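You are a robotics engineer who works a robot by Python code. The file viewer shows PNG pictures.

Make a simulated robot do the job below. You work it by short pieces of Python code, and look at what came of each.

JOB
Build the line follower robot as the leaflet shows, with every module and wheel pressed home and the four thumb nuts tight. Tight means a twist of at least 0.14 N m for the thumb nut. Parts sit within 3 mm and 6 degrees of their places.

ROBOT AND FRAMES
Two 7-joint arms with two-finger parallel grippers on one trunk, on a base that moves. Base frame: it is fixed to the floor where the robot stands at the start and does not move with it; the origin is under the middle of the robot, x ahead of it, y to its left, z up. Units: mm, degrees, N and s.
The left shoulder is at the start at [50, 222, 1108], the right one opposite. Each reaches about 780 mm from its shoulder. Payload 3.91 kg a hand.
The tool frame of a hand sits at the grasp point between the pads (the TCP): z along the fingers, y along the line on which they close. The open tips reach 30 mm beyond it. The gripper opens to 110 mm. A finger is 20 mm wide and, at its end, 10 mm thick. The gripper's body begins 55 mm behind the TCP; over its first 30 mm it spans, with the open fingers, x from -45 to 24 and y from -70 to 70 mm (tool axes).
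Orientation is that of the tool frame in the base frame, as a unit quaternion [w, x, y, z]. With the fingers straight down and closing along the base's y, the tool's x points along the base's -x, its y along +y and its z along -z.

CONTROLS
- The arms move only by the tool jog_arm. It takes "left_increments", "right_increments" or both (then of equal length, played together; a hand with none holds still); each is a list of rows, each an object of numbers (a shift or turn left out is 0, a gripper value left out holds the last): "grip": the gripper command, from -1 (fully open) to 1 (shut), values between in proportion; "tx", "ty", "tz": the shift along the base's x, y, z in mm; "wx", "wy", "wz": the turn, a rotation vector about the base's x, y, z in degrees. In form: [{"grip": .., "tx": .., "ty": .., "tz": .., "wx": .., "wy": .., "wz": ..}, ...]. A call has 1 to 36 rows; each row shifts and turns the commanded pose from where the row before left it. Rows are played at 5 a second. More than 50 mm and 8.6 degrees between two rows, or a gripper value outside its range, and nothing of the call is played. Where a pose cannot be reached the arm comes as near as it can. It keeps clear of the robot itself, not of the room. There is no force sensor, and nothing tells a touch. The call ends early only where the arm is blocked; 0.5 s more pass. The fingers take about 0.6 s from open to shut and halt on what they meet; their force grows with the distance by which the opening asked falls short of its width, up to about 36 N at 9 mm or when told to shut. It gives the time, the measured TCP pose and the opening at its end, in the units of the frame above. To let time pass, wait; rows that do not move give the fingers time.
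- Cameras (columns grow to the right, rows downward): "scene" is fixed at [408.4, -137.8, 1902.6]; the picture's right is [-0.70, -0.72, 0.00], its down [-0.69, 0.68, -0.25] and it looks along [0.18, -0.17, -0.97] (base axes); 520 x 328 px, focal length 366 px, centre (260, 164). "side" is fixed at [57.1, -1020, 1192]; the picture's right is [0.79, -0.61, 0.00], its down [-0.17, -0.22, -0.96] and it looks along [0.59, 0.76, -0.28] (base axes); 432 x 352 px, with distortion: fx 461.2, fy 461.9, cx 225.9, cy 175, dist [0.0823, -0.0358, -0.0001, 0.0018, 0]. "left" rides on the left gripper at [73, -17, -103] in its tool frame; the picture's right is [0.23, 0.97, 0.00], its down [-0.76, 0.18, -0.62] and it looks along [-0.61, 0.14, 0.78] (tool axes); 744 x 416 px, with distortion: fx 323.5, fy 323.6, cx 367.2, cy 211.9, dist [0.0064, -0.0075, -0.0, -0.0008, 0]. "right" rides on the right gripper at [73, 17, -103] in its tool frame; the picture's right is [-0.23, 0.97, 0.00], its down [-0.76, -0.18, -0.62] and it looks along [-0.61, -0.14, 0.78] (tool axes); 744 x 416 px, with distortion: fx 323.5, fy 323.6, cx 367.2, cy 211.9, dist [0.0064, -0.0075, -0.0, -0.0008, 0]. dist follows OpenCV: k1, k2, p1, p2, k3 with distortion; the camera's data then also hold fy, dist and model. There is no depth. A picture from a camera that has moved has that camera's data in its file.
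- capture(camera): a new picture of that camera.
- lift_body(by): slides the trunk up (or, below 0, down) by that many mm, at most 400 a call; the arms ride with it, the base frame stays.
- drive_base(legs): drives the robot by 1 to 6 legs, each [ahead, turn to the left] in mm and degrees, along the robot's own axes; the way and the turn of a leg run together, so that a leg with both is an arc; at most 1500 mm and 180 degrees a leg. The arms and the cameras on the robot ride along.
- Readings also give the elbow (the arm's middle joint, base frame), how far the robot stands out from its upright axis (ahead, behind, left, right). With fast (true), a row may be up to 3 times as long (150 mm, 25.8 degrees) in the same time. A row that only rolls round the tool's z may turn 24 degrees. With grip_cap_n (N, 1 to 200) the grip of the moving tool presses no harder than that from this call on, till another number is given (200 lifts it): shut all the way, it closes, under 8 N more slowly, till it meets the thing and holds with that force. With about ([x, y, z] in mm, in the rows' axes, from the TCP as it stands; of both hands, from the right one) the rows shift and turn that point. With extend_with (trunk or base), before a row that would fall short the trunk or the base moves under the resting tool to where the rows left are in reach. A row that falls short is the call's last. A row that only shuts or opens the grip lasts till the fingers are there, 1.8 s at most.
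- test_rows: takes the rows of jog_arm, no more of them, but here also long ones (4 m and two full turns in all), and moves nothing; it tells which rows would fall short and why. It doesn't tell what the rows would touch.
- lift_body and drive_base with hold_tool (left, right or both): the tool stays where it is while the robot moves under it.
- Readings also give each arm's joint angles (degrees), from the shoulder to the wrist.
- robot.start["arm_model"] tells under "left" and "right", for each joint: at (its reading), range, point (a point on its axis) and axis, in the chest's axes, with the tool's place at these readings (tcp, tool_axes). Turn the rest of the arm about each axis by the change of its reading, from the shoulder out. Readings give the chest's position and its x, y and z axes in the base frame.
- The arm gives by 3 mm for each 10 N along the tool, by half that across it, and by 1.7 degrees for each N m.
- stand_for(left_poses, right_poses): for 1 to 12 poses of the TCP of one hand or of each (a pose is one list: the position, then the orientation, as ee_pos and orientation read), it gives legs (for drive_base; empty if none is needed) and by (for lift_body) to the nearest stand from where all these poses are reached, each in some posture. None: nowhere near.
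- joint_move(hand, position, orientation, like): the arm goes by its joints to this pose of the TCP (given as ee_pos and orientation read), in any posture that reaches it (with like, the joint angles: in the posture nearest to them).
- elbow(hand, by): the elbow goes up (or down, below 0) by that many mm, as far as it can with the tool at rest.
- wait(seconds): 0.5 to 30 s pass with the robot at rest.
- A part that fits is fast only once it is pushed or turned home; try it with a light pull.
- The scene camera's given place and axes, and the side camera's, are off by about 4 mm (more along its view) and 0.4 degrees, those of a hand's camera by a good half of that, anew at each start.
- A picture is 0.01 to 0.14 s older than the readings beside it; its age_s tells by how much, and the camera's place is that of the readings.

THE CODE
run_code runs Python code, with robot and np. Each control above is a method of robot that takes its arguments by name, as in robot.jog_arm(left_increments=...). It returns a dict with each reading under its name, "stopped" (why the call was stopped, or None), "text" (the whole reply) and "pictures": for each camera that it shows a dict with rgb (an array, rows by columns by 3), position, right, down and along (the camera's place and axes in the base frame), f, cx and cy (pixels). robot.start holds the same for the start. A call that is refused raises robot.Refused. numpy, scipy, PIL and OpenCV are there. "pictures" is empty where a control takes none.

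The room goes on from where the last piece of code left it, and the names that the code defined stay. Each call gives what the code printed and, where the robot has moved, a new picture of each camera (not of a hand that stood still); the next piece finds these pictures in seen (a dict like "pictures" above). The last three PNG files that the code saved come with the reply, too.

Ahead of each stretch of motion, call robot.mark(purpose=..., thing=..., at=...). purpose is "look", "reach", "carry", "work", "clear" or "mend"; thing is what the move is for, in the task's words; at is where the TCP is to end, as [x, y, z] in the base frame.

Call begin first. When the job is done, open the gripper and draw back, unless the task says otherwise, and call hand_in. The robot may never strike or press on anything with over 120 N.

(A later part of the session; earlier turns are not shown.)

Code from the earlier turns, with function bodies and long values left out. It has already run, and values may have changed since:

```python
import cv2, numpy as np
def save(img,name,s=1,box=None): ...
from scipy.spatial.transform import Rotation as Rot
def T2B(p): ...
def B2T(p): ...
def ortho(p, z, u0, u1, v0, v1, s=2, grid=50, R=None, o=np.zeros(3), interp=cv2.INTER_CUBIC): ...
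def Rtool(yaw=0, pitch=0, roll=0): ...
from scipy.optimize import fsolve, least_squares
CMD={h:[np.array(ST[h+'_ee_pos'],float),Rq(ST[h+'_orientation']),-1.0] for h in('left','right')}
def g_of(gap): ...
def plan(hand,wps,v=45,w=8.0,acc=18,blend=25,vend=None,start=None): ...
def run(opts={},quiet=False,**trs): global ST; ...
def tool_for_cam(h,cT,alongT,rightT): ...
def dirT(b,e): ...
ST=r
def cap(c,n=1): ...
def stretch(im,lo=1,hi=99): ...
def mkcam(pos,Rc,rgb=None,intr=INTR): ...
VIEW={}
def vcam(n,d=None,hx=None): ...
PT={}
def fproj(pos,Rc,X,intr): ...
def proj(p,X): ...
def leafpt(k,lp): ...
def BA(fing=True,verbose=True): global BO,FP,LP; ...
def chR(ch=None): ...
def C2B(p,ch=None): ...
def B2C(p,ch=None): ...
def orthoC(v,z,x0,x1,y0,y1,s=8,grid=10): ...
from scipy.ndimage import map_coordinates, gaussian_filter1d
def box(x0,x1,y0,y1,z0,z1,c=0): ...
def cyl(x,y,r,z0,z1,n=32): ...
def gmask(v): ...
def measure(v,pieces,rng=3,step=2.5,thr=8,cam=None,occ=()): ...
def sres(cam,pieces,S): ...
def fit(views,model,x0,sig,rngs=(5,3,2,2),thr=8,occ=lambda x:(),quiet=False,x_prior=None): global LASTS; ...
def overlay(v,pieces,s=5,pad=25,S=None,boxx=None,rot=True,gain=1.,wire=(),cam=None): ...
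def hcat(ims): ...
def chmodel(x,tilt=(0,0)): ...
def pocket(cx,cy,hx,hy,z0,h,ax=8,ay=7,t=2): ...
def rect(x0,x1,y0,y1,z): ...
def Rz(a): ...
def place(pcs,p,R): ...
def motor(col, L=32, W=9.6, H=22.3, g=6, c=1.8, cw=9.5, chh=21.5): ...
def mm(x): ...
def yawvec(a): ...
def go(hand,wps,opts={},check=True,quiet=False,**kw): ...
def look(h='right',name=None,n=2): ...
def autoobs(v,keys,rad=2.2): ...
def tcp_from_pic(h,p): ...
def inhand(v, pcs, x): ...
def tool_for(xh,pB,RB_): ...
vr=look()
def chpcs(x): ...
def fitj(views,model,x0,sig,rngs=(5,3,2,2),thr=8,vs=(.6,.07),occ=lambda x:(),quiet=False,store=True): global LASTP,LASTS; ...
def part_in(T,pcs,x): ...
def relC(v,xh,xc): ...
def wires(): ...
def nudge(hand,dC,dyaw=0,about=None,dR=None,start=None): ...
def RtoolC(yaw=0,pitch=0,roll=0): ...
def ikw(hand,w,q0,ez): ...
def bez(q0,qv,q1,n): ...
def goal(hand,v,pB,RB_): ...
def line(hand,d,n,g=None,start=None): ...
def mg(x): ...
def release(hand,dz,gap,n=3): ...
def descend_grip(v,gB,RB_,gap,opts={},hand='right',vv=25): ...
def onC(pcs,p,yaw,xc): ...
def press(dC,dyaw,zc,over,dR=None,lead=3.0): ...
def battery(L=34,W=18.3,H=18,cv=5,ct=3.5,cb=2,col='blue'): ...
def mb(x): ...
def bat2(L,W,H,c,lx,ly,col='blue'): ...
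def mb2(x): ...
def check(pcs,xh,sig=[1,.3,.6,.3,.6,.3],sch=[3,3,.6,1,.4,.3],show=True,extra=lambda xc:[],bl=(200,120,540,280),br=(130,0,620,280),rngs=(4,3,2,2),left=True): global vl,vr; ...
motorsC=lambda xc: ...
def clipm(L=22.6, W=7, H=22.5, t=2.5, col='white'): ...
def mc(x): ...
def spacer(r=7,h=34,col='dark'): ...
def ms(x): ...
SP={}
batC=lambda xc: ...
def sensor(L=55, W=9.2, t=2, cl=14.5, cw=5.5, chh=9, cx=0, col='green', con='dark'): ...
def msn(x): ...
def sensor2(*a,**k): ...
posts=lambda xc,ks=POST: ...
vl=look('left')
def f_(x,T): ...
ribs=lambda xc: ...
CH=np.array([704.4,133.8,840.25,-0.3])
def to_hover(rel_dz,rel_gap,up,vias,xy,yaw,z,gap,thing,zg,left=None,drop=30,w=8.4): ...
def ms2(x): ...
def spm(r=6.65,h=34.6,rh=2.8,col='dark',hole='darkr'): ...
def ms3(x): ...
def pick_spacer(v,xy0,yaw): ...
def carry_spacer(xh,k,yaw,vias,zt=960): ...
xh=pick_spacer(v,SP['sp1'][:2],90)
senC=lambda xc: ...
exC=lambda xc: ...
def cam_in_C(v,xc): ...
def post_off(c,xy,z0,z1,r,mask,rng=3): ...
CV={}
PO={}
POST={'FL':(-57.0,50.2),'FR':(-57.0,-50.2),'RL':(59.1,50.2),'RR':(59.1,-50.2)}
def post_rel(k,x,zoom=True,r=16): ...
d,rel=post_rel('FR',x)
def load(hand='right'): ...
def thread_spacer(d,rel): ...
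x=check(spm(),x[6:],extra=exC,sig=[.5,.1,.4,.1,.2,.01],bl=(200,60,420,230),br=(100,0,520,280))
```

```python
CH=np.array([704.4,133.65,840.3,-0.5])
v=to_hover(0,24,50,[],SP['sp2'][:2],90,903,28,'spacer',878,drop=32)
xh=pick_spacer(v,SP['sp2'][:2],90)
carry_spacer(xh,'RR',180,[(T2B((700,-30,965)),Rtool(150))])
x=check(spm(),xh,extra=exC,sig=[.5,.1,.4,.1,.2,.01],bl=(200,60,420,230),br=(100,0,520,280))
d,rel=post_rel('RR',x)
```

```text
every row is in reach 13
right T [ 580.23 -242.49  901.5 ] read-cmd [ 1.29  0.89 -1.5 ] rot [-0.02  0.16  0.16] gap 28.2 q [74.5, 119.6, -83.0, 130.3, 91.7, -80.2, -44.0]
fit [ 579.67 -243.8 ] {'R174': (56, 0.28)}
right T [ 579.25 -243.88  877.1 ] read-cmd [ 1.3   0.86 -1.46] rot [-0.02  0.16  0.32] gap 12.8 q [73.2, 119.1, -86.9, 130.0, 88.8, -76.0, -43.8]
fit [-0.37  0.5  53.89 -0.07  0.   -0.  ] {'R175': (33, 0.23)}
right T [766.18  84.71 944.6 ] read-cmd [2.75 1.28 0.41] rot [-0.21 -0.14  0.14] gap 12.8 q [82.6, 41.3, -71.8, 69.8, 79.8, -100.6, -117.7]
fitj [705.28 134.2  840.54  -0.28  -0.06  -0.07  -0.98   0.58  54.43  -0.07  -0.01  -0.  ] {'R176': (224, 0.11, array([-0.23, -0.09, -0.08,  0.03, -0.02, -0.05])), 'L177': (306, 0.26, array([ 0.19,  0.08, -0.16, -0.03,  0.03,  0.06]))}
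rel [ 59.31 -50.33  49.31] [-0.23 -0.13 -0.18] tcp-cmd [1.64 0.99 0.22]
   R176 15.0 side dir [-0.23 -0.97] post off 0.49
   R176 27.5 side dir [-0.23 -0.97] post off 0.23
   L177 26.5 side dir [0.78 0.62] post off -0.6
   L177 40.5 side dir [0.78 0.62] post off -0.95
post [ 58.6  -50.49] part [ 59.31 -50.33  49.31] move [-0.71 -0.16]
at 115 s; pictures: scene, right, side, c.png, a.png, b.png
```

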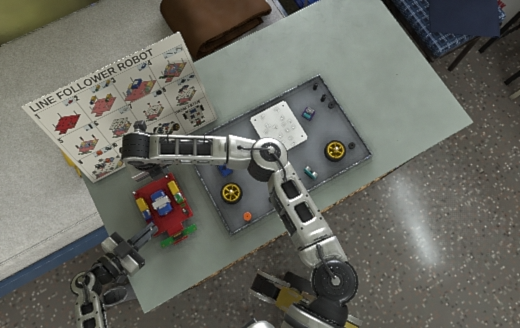

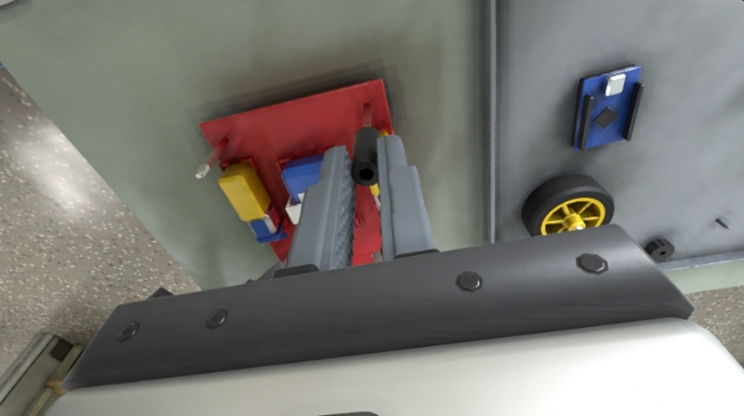

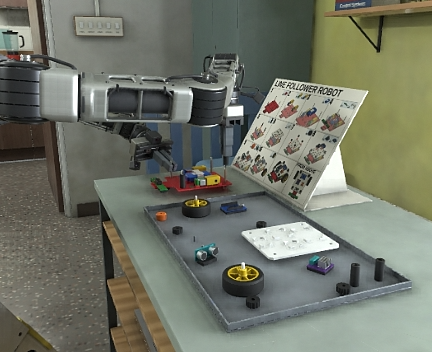

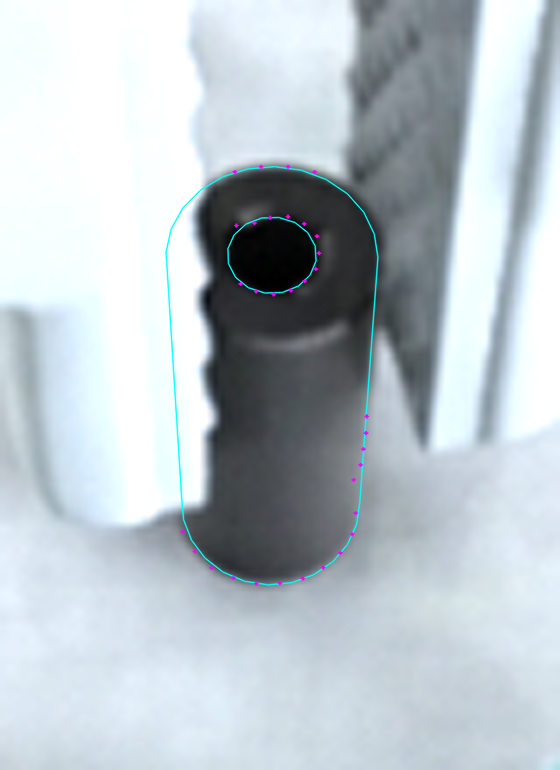

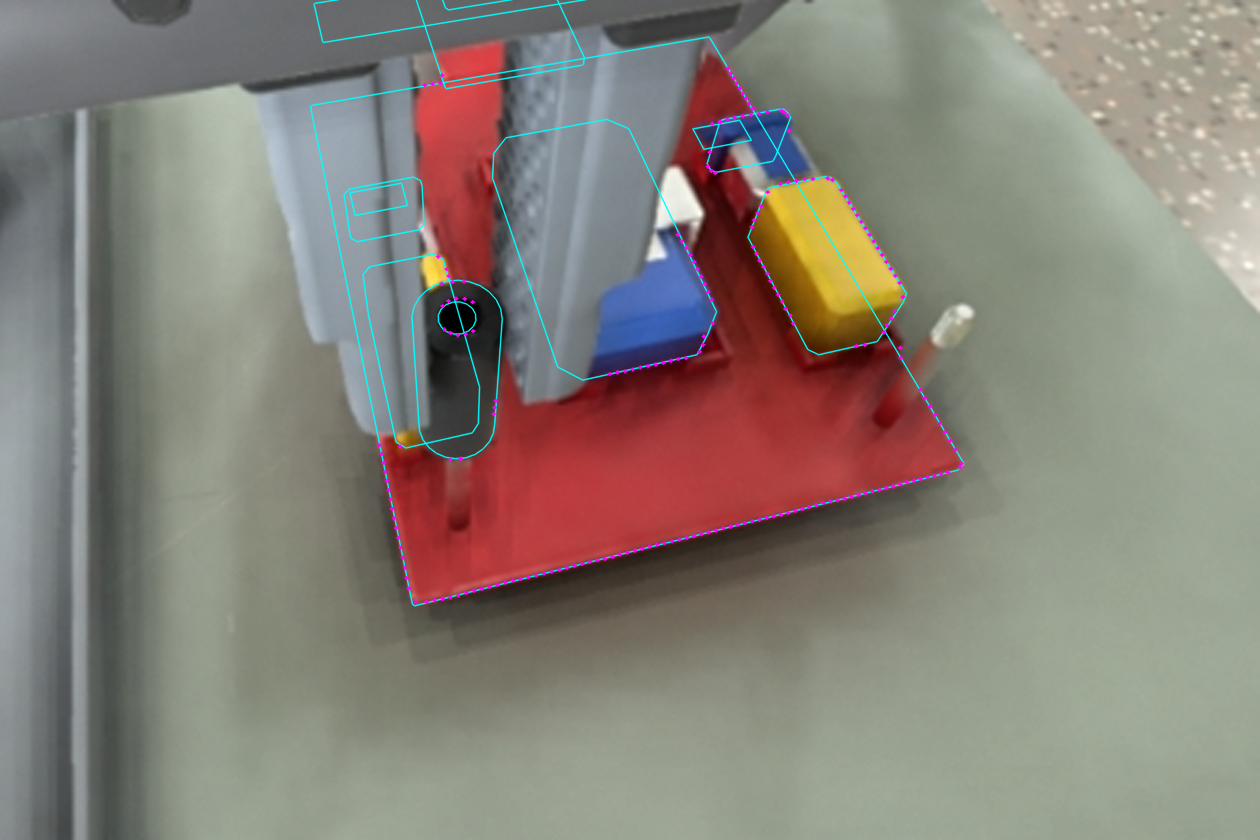

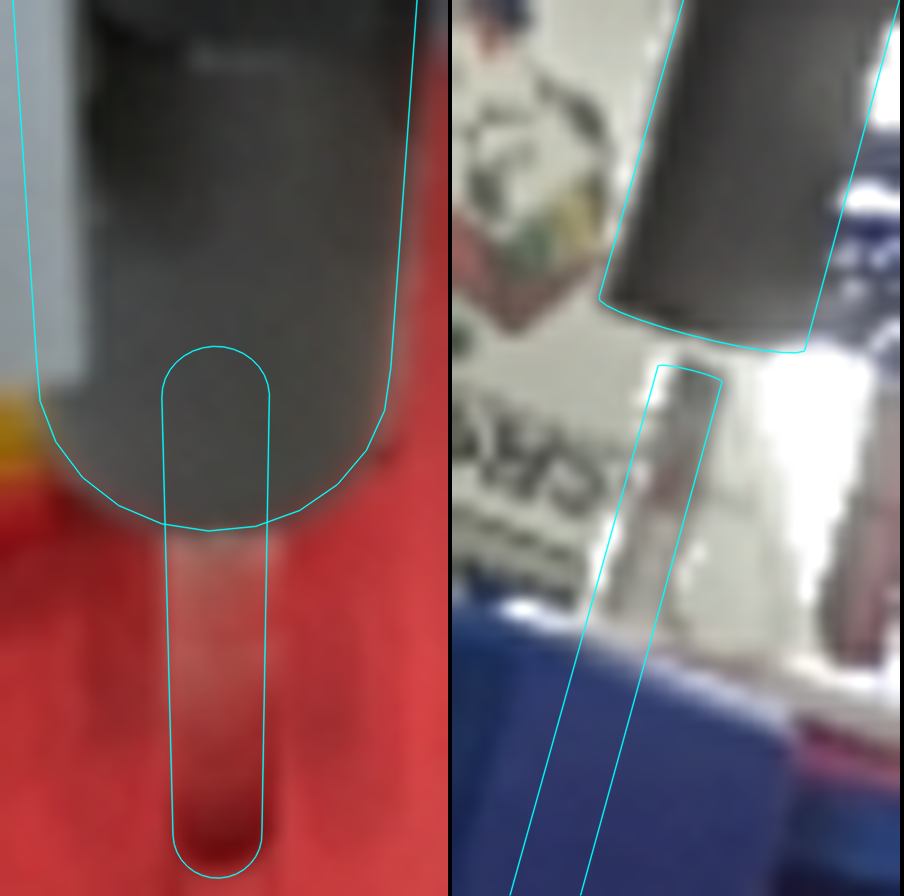

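```python
ok=thread_spacer((-.6,0),rel)
assert ok
x=check(spm(),x[6:],extra=exC,sig=[.5,.2,.4,.1,.2,.01],show=False)
rel,_=relC(vr,x[6:],x[:6]);assert rel[2]<1.5
CH=np.r_[x[:2],840.3,x[3]]
v=to_hover(0,24,55,[(T2B((760,-180,955)),Rtool(135))],SP['sp4'][:2],90,903,28,'spacer',878,drop=35)
xh=pick_spacer(v,SP['sp4'][:2],90)
carry_spacer(xh,'RL',180,[(T2B((740,-120,965)),Rtool(135))])
x=check(spm(),xh,extra=exC,sig=[.5,.2,.4,.1,.2,.01],bl=(200,60,420,230),br=(100,0,620,280))
d,rel=post_rel('RL',x,r=22)
```

```text
right T [764.18  83.67 936.7 ] read-cmd [ 1.35  0.23 -0.18] rot [-0.21 -0.14  0.03] gap 12.8 q [81.7, 41.5, -71.9, 70.2, 79.6, -99.8, -117.4]
load -0.3651323756523652
right T [763.21  84.24 895.6 ] read-cmd [0.37 0.8  1.02] rot [-0.33 -0.16  0.03] gap 12.8 q [77.3, 41.5, -72.5, 70.1, 77.8, -95.3, -117.7]
load 0.44024001494346976
fitj [704.95 134.09 840.27  -0.29   0.02  -0.02  -0.63   0.49  54.4   -0.07   0.01  -0.  ] {'R178': (200, 0.19, array([ 0.3 , -0.01,  0.35,  0.04, -0.03, -0.03])), 'L179': (300, 0.36, array([-0.33,  0.  , -0.32, -0.03,  0.04,  0.01]))}
rel [ 58.81 -50.5    0.93] [-0.36 -0.14 -0.2 ] tcp-cmd [1.16 0.59 1.03]
every row is in reach 18
right T [ 758.26 -448.97  902.8 ] read-cmd [ 3.27  0.79 -0.2 ] rot [-0.09  0.07  0.32] gap 27.7 q [63.4, 97.6, -73.0, 55.3, 98.0, -84.4, -97.3]
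fit [ 755.52 -449.76] {'R180': (55, 0.25)}
right T [ 756.12 -450.25  878.1 ] read-cmd [3.01 0.17 0.53] rot [-0.11  0.23  0.32] gap 12.8 q [61.5, 97.3, -77.3, 55.5, 101.7, -79.4, -97.6]
fit [ 0.59  0.15 53.34  0.04 -0.01  0.  ] {'R181': (30, 0.22)}
right T [767.09 184.1  943.8 ] read-cmd [ 3.38 -0.05  0.16] rot [0.1  0.13 0.17] gap 12.8 q [84.5, 19.6, -66.9, 44.8, 71.1, -101.0, -122.3]
fitj [705.37 133.99 840.58  -0.29   0.04  -0.07   0.39   0.15  53.61   0.02  -0.07  -0.  ] {'R182': (310, 0.19, array([ 0.  ,  0.13, -0.25, -0.03,  0.01, -0.03])), 'L183': (317, 0.27, array([-0.02, -0.13, -0.03,  0.04, -0.01,  0.03]))}
rel [60.5  50.95 49.69] [-0.01  0.29  0.13] tcp-cmd [2.1  0.61 0.36]
   R182 15.0 side dir [-0.22 -0.97] post off -0.3
   R182 27.5 side dir [-0.22 -0.97] post off -0.4
   L183 26.5 side dir [0.58 0.82] post off -0.22
   L183 40.5 side dir [0.58 0.82] post off 0.0
post [58.93 50.39] part [60.5  50.95 49.69] move [-1.57 -0.56]
at 127 s; pictures: scene, right, side, c.png, a.png, b.png
```

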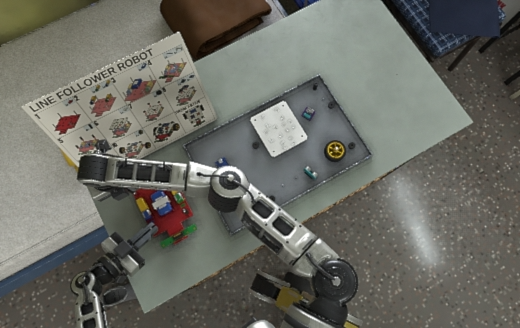

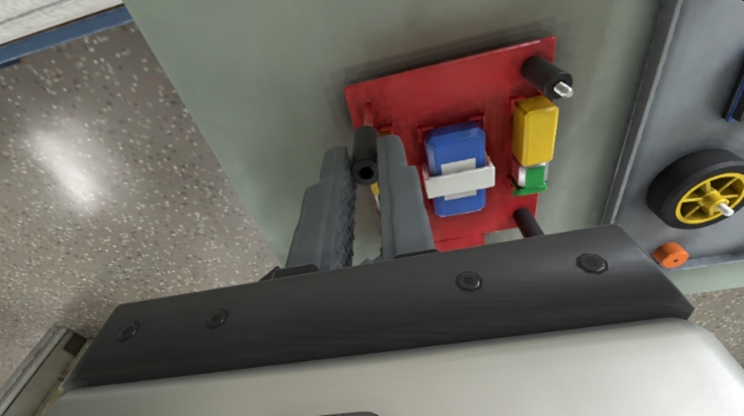

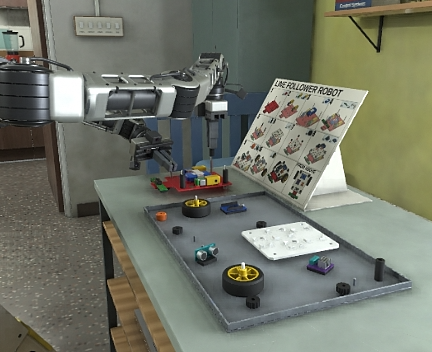

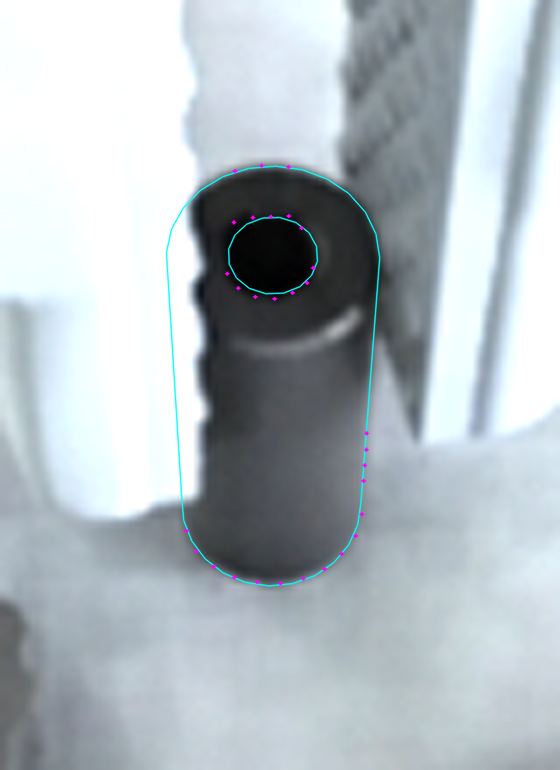

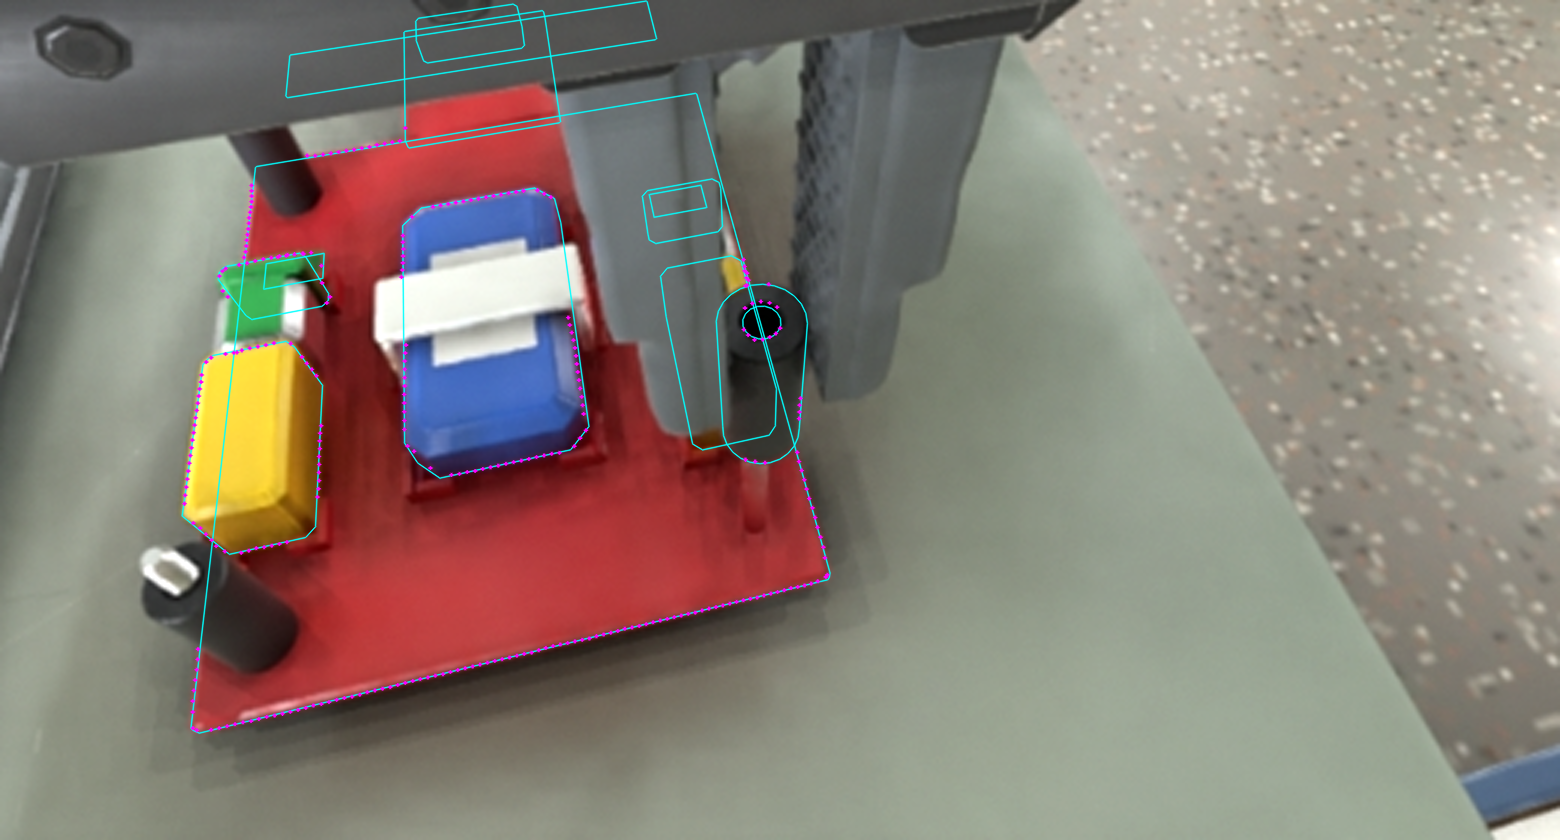

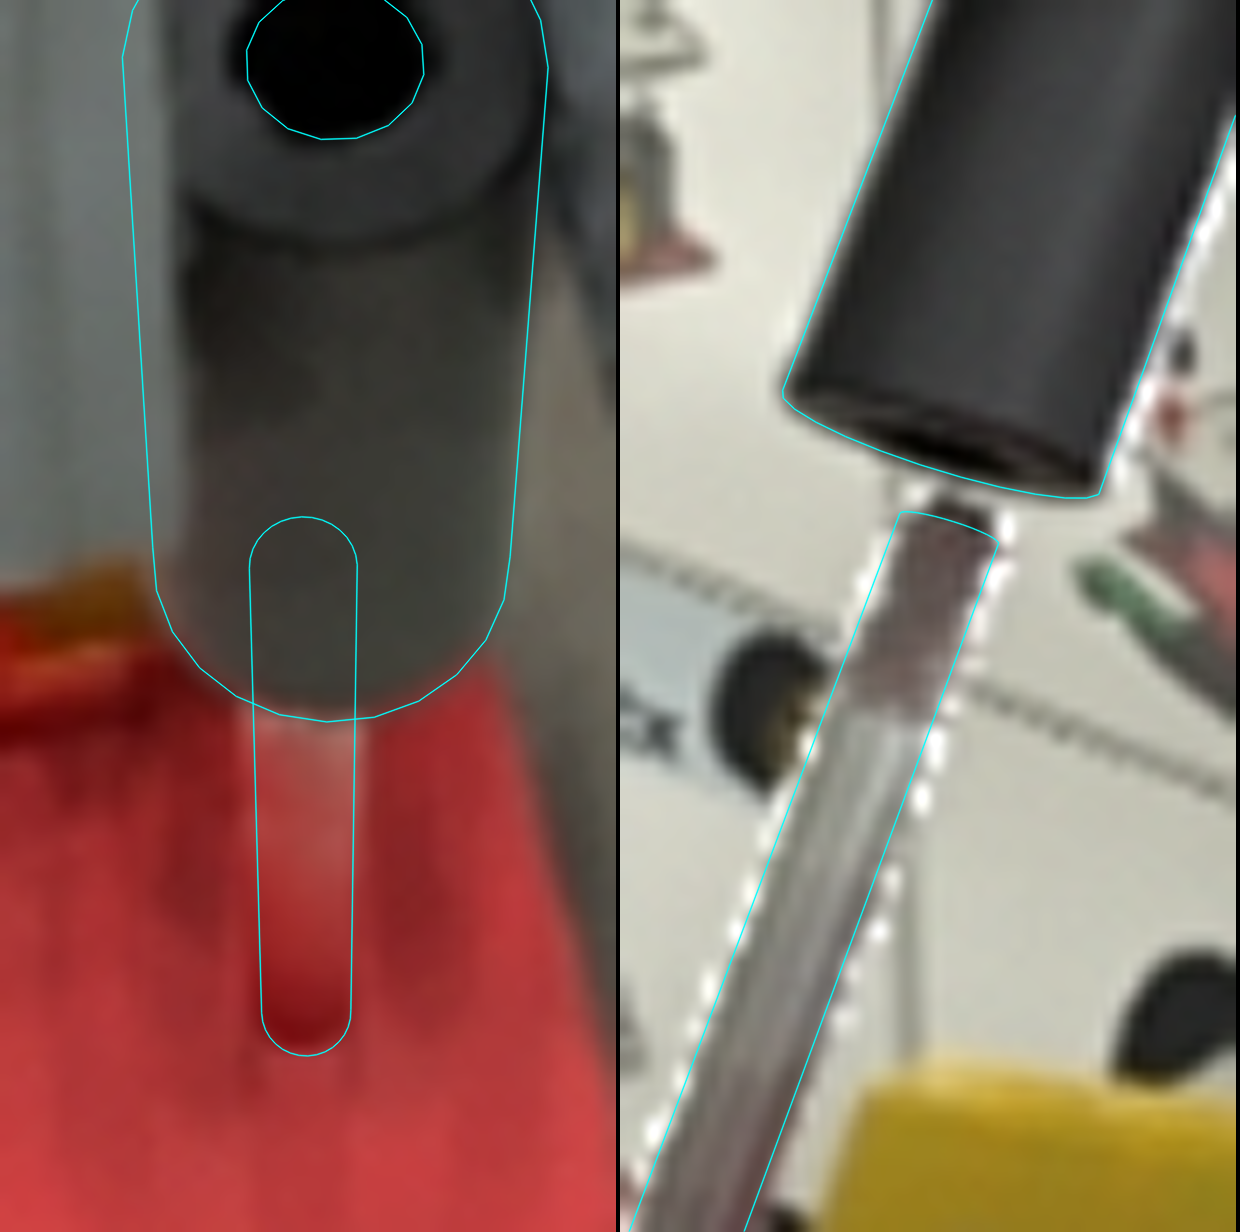

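```python
ok=thread_spacer((-1.5,-.55),rel)
assert ok
x=check(spm(),x[6:],extra=exC,sig=[.5,.2,.4,.1,.2,.01],show=False)
rel,_=relC(vr,x[6:],x[:6]);assert rel[2]<1.5
CH=np.r_[x[:2],840.3,x[3]]
```

```text
right T [763.86 184.59 936.9 ] read-cmd [1.65 0.99 0.96] rot [0.1  0.13 0.04] gap 12.8 q [83.5, 20.0, -66.9, 45.8, 71.0, -100.4, -121.8]
load -0.05593322475374407
right T [764.03 184.33 894.2 ] read-cmd [1.83 0.73 0.56] rot [-0.01  0.11  0.04] gap 12.8 q [79.9, 20.3, -69.2, 45.8, 71.2, -95.5, -121.7]
load 0.2902109019823911
fitj [704.99 133.97 840.42  -0.32   0.03  -0.09   0.42   0.04  53.49  -0.01  -0.11  -0.  ] {'R184': (269, 0.2, array([-0.04,  0.23,  0.17, -0.07,  0.03, -0.01])), 'L185': (312, 0.26, array([ 0.04, -0.22, -0.29,  0.08, -0.02,  0.01]))}
rel [59.01 50.54  0.71] [-0.09  0.3   0.1 ] tcp-cmd [1.75 0.68 1.09]
at 130 s; pictures: scene, right, side
```

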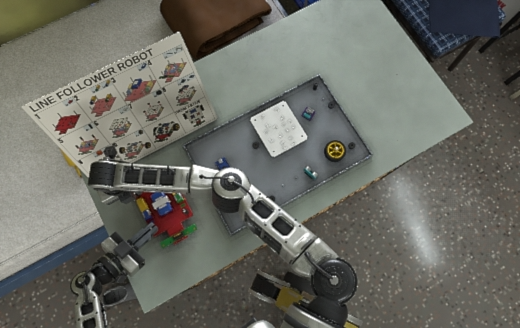

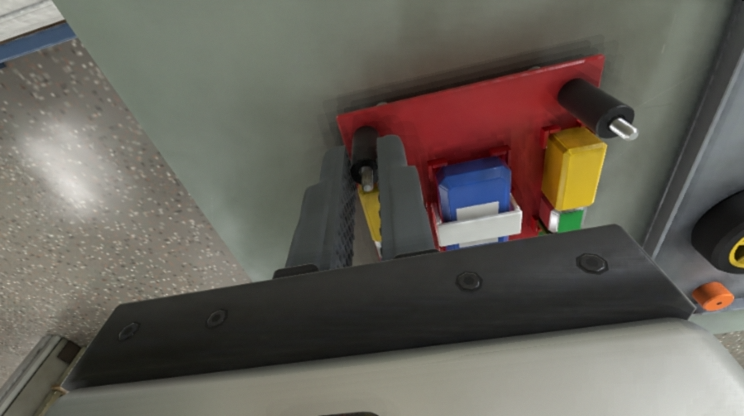

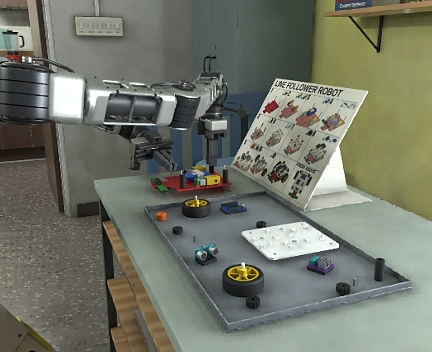

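```python
pL2,RL2=tool_for_cam('left',(574,404,912),dirT(-46,-1),dirT(44,0))
pl0,Rl0,_=CMD['left']
trL=[(pl0,Rl0,1.0)]*7+[(pl0,Rl0,g_of(20))]*2
trL+=plan('left',[(pl0-45*Rl0[:,2],None,None),(pL2,RL2,1.0)],start=trL[-1],blend=20,v=35,w=6)
v=to_hover(0,24,55,[(T2B((770,-130,955)),Rtool(130))],SP['sp3'][:2],80,903,28,'spacer',878,drop=35,left=trL)
xh=pick_spacer(v,SP['sp3'][:2],80)
carry_spacer(xh,'FL',180,[(T2B((720,-130,965)),Rtool(130))])
x=check(spm(),xh,extra=exC,sig=[.5,.2,.4,.1,.2,.01],bl=(60,40,420,230),br=(100,0,620,280))
d,rel=post_rel('FL',x,r=20)
```

```text
every row is in reach 20
right T [ 803.74 -449.34  903.2 ] read-cmd [1.69 0.52 0.2 ] rot [ 0.    0.   -0.05] gap 26.8 q [63.7, 81.5, -53.9, 30.9, 79.5, -91.8, -96.8]
left T [662.88 312.56 903.2 ] read-cmd [ 0.75  0.19 -0.83] rot [ 0.03 -0.09  0.07] gap 0.0 q [97.0, 7.0, -126.9, 52.2, -5.1, 40.9, 87.3]
fit [ 802.35 -450.31] {'R186': (52, 0.35)}
right T [ 803.54 -450.53  877.5 ] read-cmd [ 2.56  0.21 -0.48] rot [-0.08 -0.08 -0.05] gap 12.7 q [58.6, 80.7, -54.1, 29.6, 83.4, -88.0, -97.4]
fit [-0.35  0.42 53.87 -0.04 -0.04 -0.  ] {'R187': (31, 0.27)}
right T [650.67 185.71 944.9 ] read-cmd [2.05 0.8  0.73] rot [0.   0.   0.31] gap 12.7 q [85.0, 29.7, -76.0, 81.5, 83.8, -100.8, -94.1]
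fitj [704.57 133.64 840.17  -0.38   0.16   0.25  -0.56   0.25  54.02  -0.04   0.05  -0.  ] {'R188': (401, 0.24, array([-0.29, -0.23, -0.27, -0.04, -0.16, -0.09])), 'L189': (303, 0.23, array([0.31, 0.23, 0.42, 0.01, 0.13, 0.1 ]))}
rel [-55.22  51.15  50.26] [-0.3  -0.51  0.34] tcp-cmd [1.65 0.46 0.66]
   R188 15.0 side dir [-0.21 -0.98] post off -0.31
   R188 27.5 side dir [-0.21 -0.98] post off -0.47
   L189 26.5 side dir [0.95 0.32] post off 0.06
   L189 40.5 side dir [0.95 0.32] post off -0.47
post [-57.22  50.51] part [-55.22  51.15  50.26] move [-2.   -0.64]
at 141 s; pictures: scene, right, left, side, c.png, a.png, b.png
```

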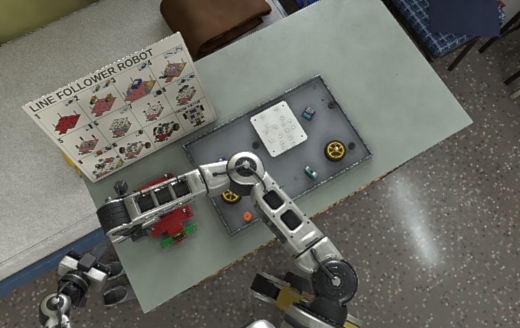

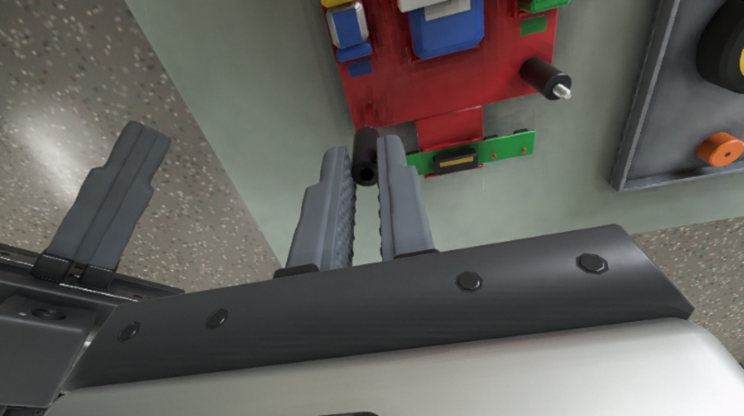

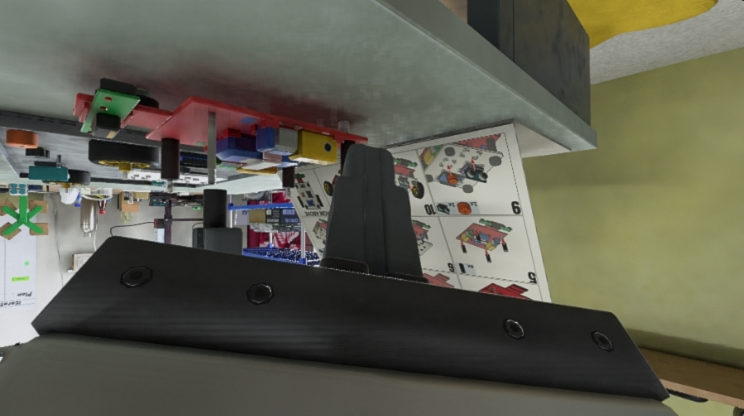

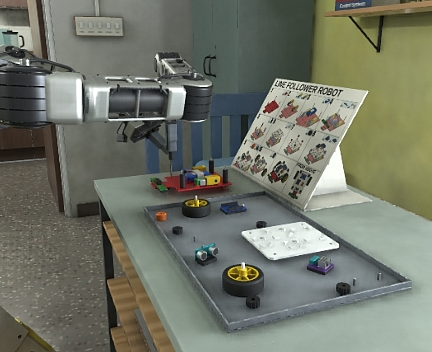

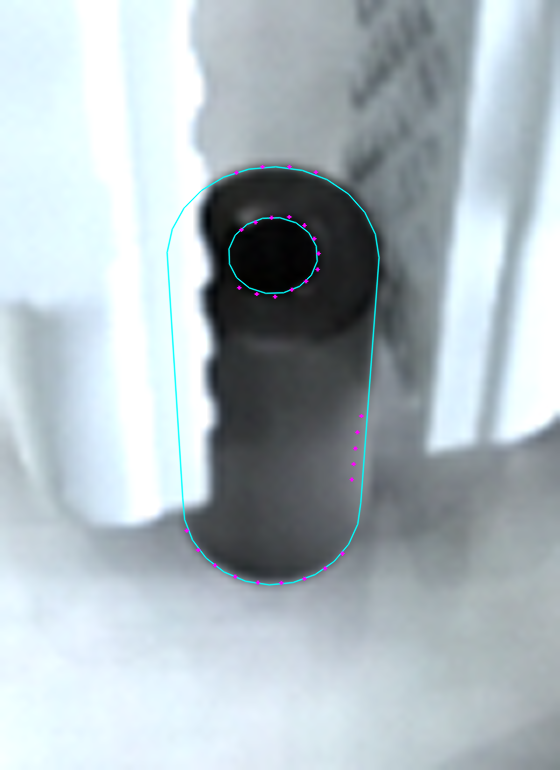

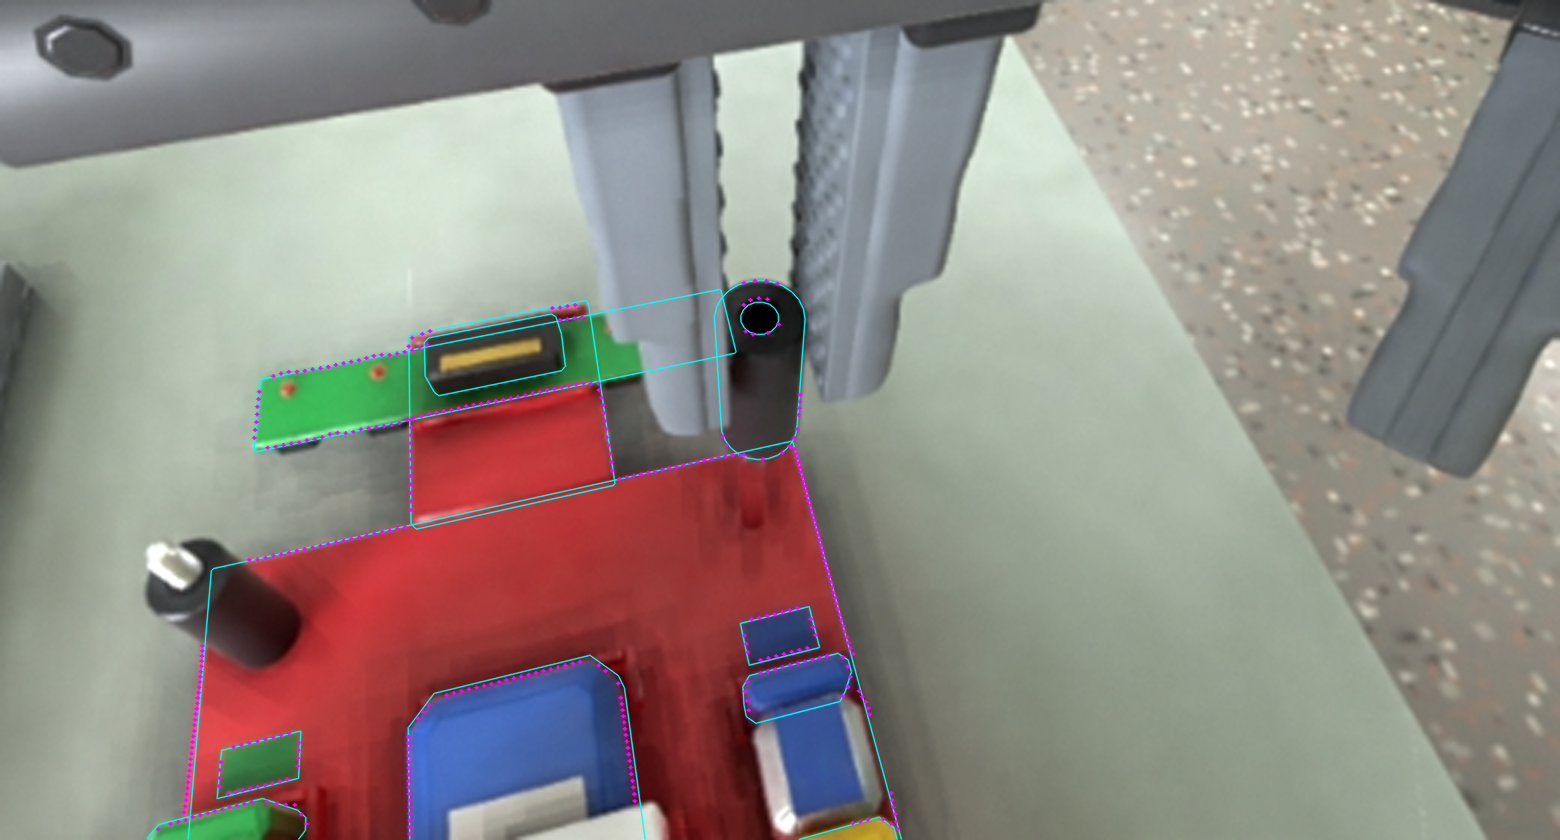

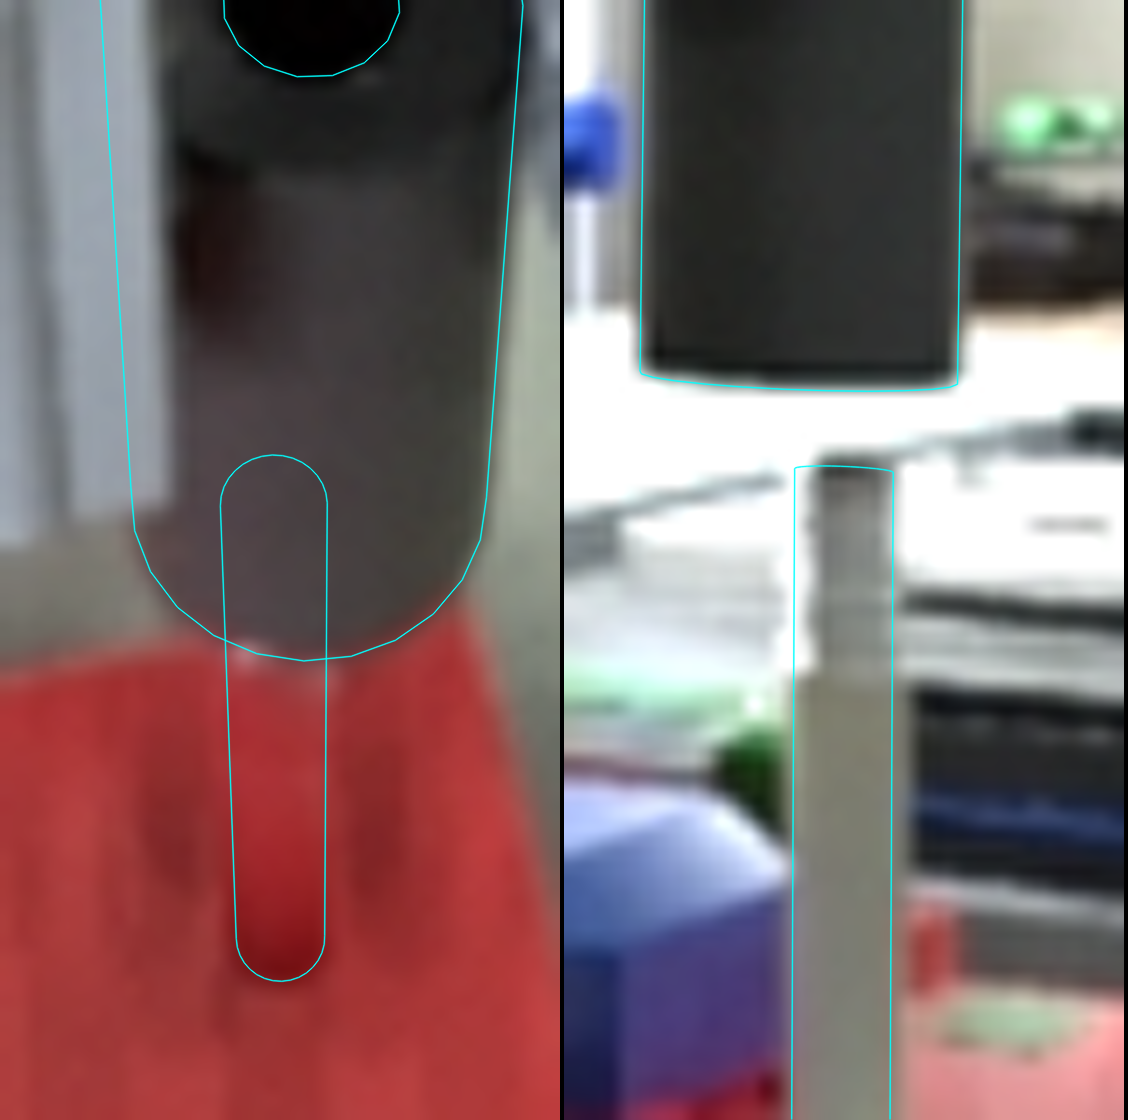

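```python
p,R,g=CMD['right'];p1,_=nudge('right',(-2.1,-.6,-1))
tr=[(p1,R,g),(p1+[0,0,-1.2],R,g)];tr+=line('right',(0,0,-5.5),3,start=tr[-1])
run(right=tr)
x=check(spm(),x[6:],extra=exC,sig=[.5,.2,.4,.1,.2,.01],sch=[3,3,.6,1,1.5,1.5],show=False)
rel,_=relC(vr,x[6:],x[:6]);assert rel[2]<44.3 and abs(x[4])<.7
run(right=plan('right',[(CMD['right'][0]+[0,0,-(rel[2]-.8)],None)],v=14,acc=8,vend=4))
x=check(spm(),x[6:],extra=exC,sig=[.5,.2,.4,.1,.2,.01],sch=[3,3,.6,1,1.5,1.5],show=False)
DK=np.array([(PT['dFL']+PT['dFR']+PT['dRL']+PT['dRR'])/4]).ravel();print(B2T(DK))
ims=[stretch(ortho(vcam(k),839.5,660,820,-350,-205,s=5,grid=10),20,100) for k in('R100','R154')]
save(hcat(ims),'a.png')
save(np.rot90(stretch(VIEW['R156']['rgb'][0:230,500:744],15,100),2).copy(),'b.png',5)
save(np.rot90(stretch(VIEW['R101']['rgb'][40:320,0:290],15,100),2).copy(),'c.png',4.5)
```

```text
right T [649.1 185.4 938.6] read-cmd [2.58 1.08 2.13] rot [-0.11 -0.01  0.31] gap 12.7 q [85.2, 30.2, -78.1, 82.3, 84.5, -99.0, -93.5]
fitj [705.04 133.74 840.27  -0.41   0.19   0.29  -0.65   0.21  54.1   -0.03   0.11  -0.  ] {'R190': (391, 0.26, array([-0.66,  0.01, -0.49, -0.04, -0.11, -0.1 ])), 'L191': (301, 0.24, array([0.66, 0.  , 0.52, 0.02, 0.14, 0.14]))}
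rel [-57.59  50.43  42.94] [-0.35 -0.63  0.36] tcp-cmd [1.94 0.43 1.3 ]
right T [648.95 185.98 894.9 ] read-cmd [2.43 1.66 0.57] rot [0.   0.   0.31] gap 12.7 q [80.9, 30.3, -79.5, 82.2, 81.3, -94.8, -93.9]
fitj [704.52 134.04 839.91  -0.68   0.22   0.32  -0.89   0.21  54.35  -0.03   0.14  -0.  ] {'R192': (436, 0.31, array([-0.28,  0.05,  0.07, -0.09, -0.18, -0.08])), 'L193': (284, 0.24, array([ 0.29, -0.05,  0.32,  0.06,  0.16,  0.1 ]))}
rel [-57.13  50.19   0.06] [-0.33 -0.71  0.63] tcp-cmd [2.13 0.87 0.5 ]
[ 740.07 -278.07  834.85]
at 144 s; pictures: scene, right, side, a.png, b.png, c.png
```

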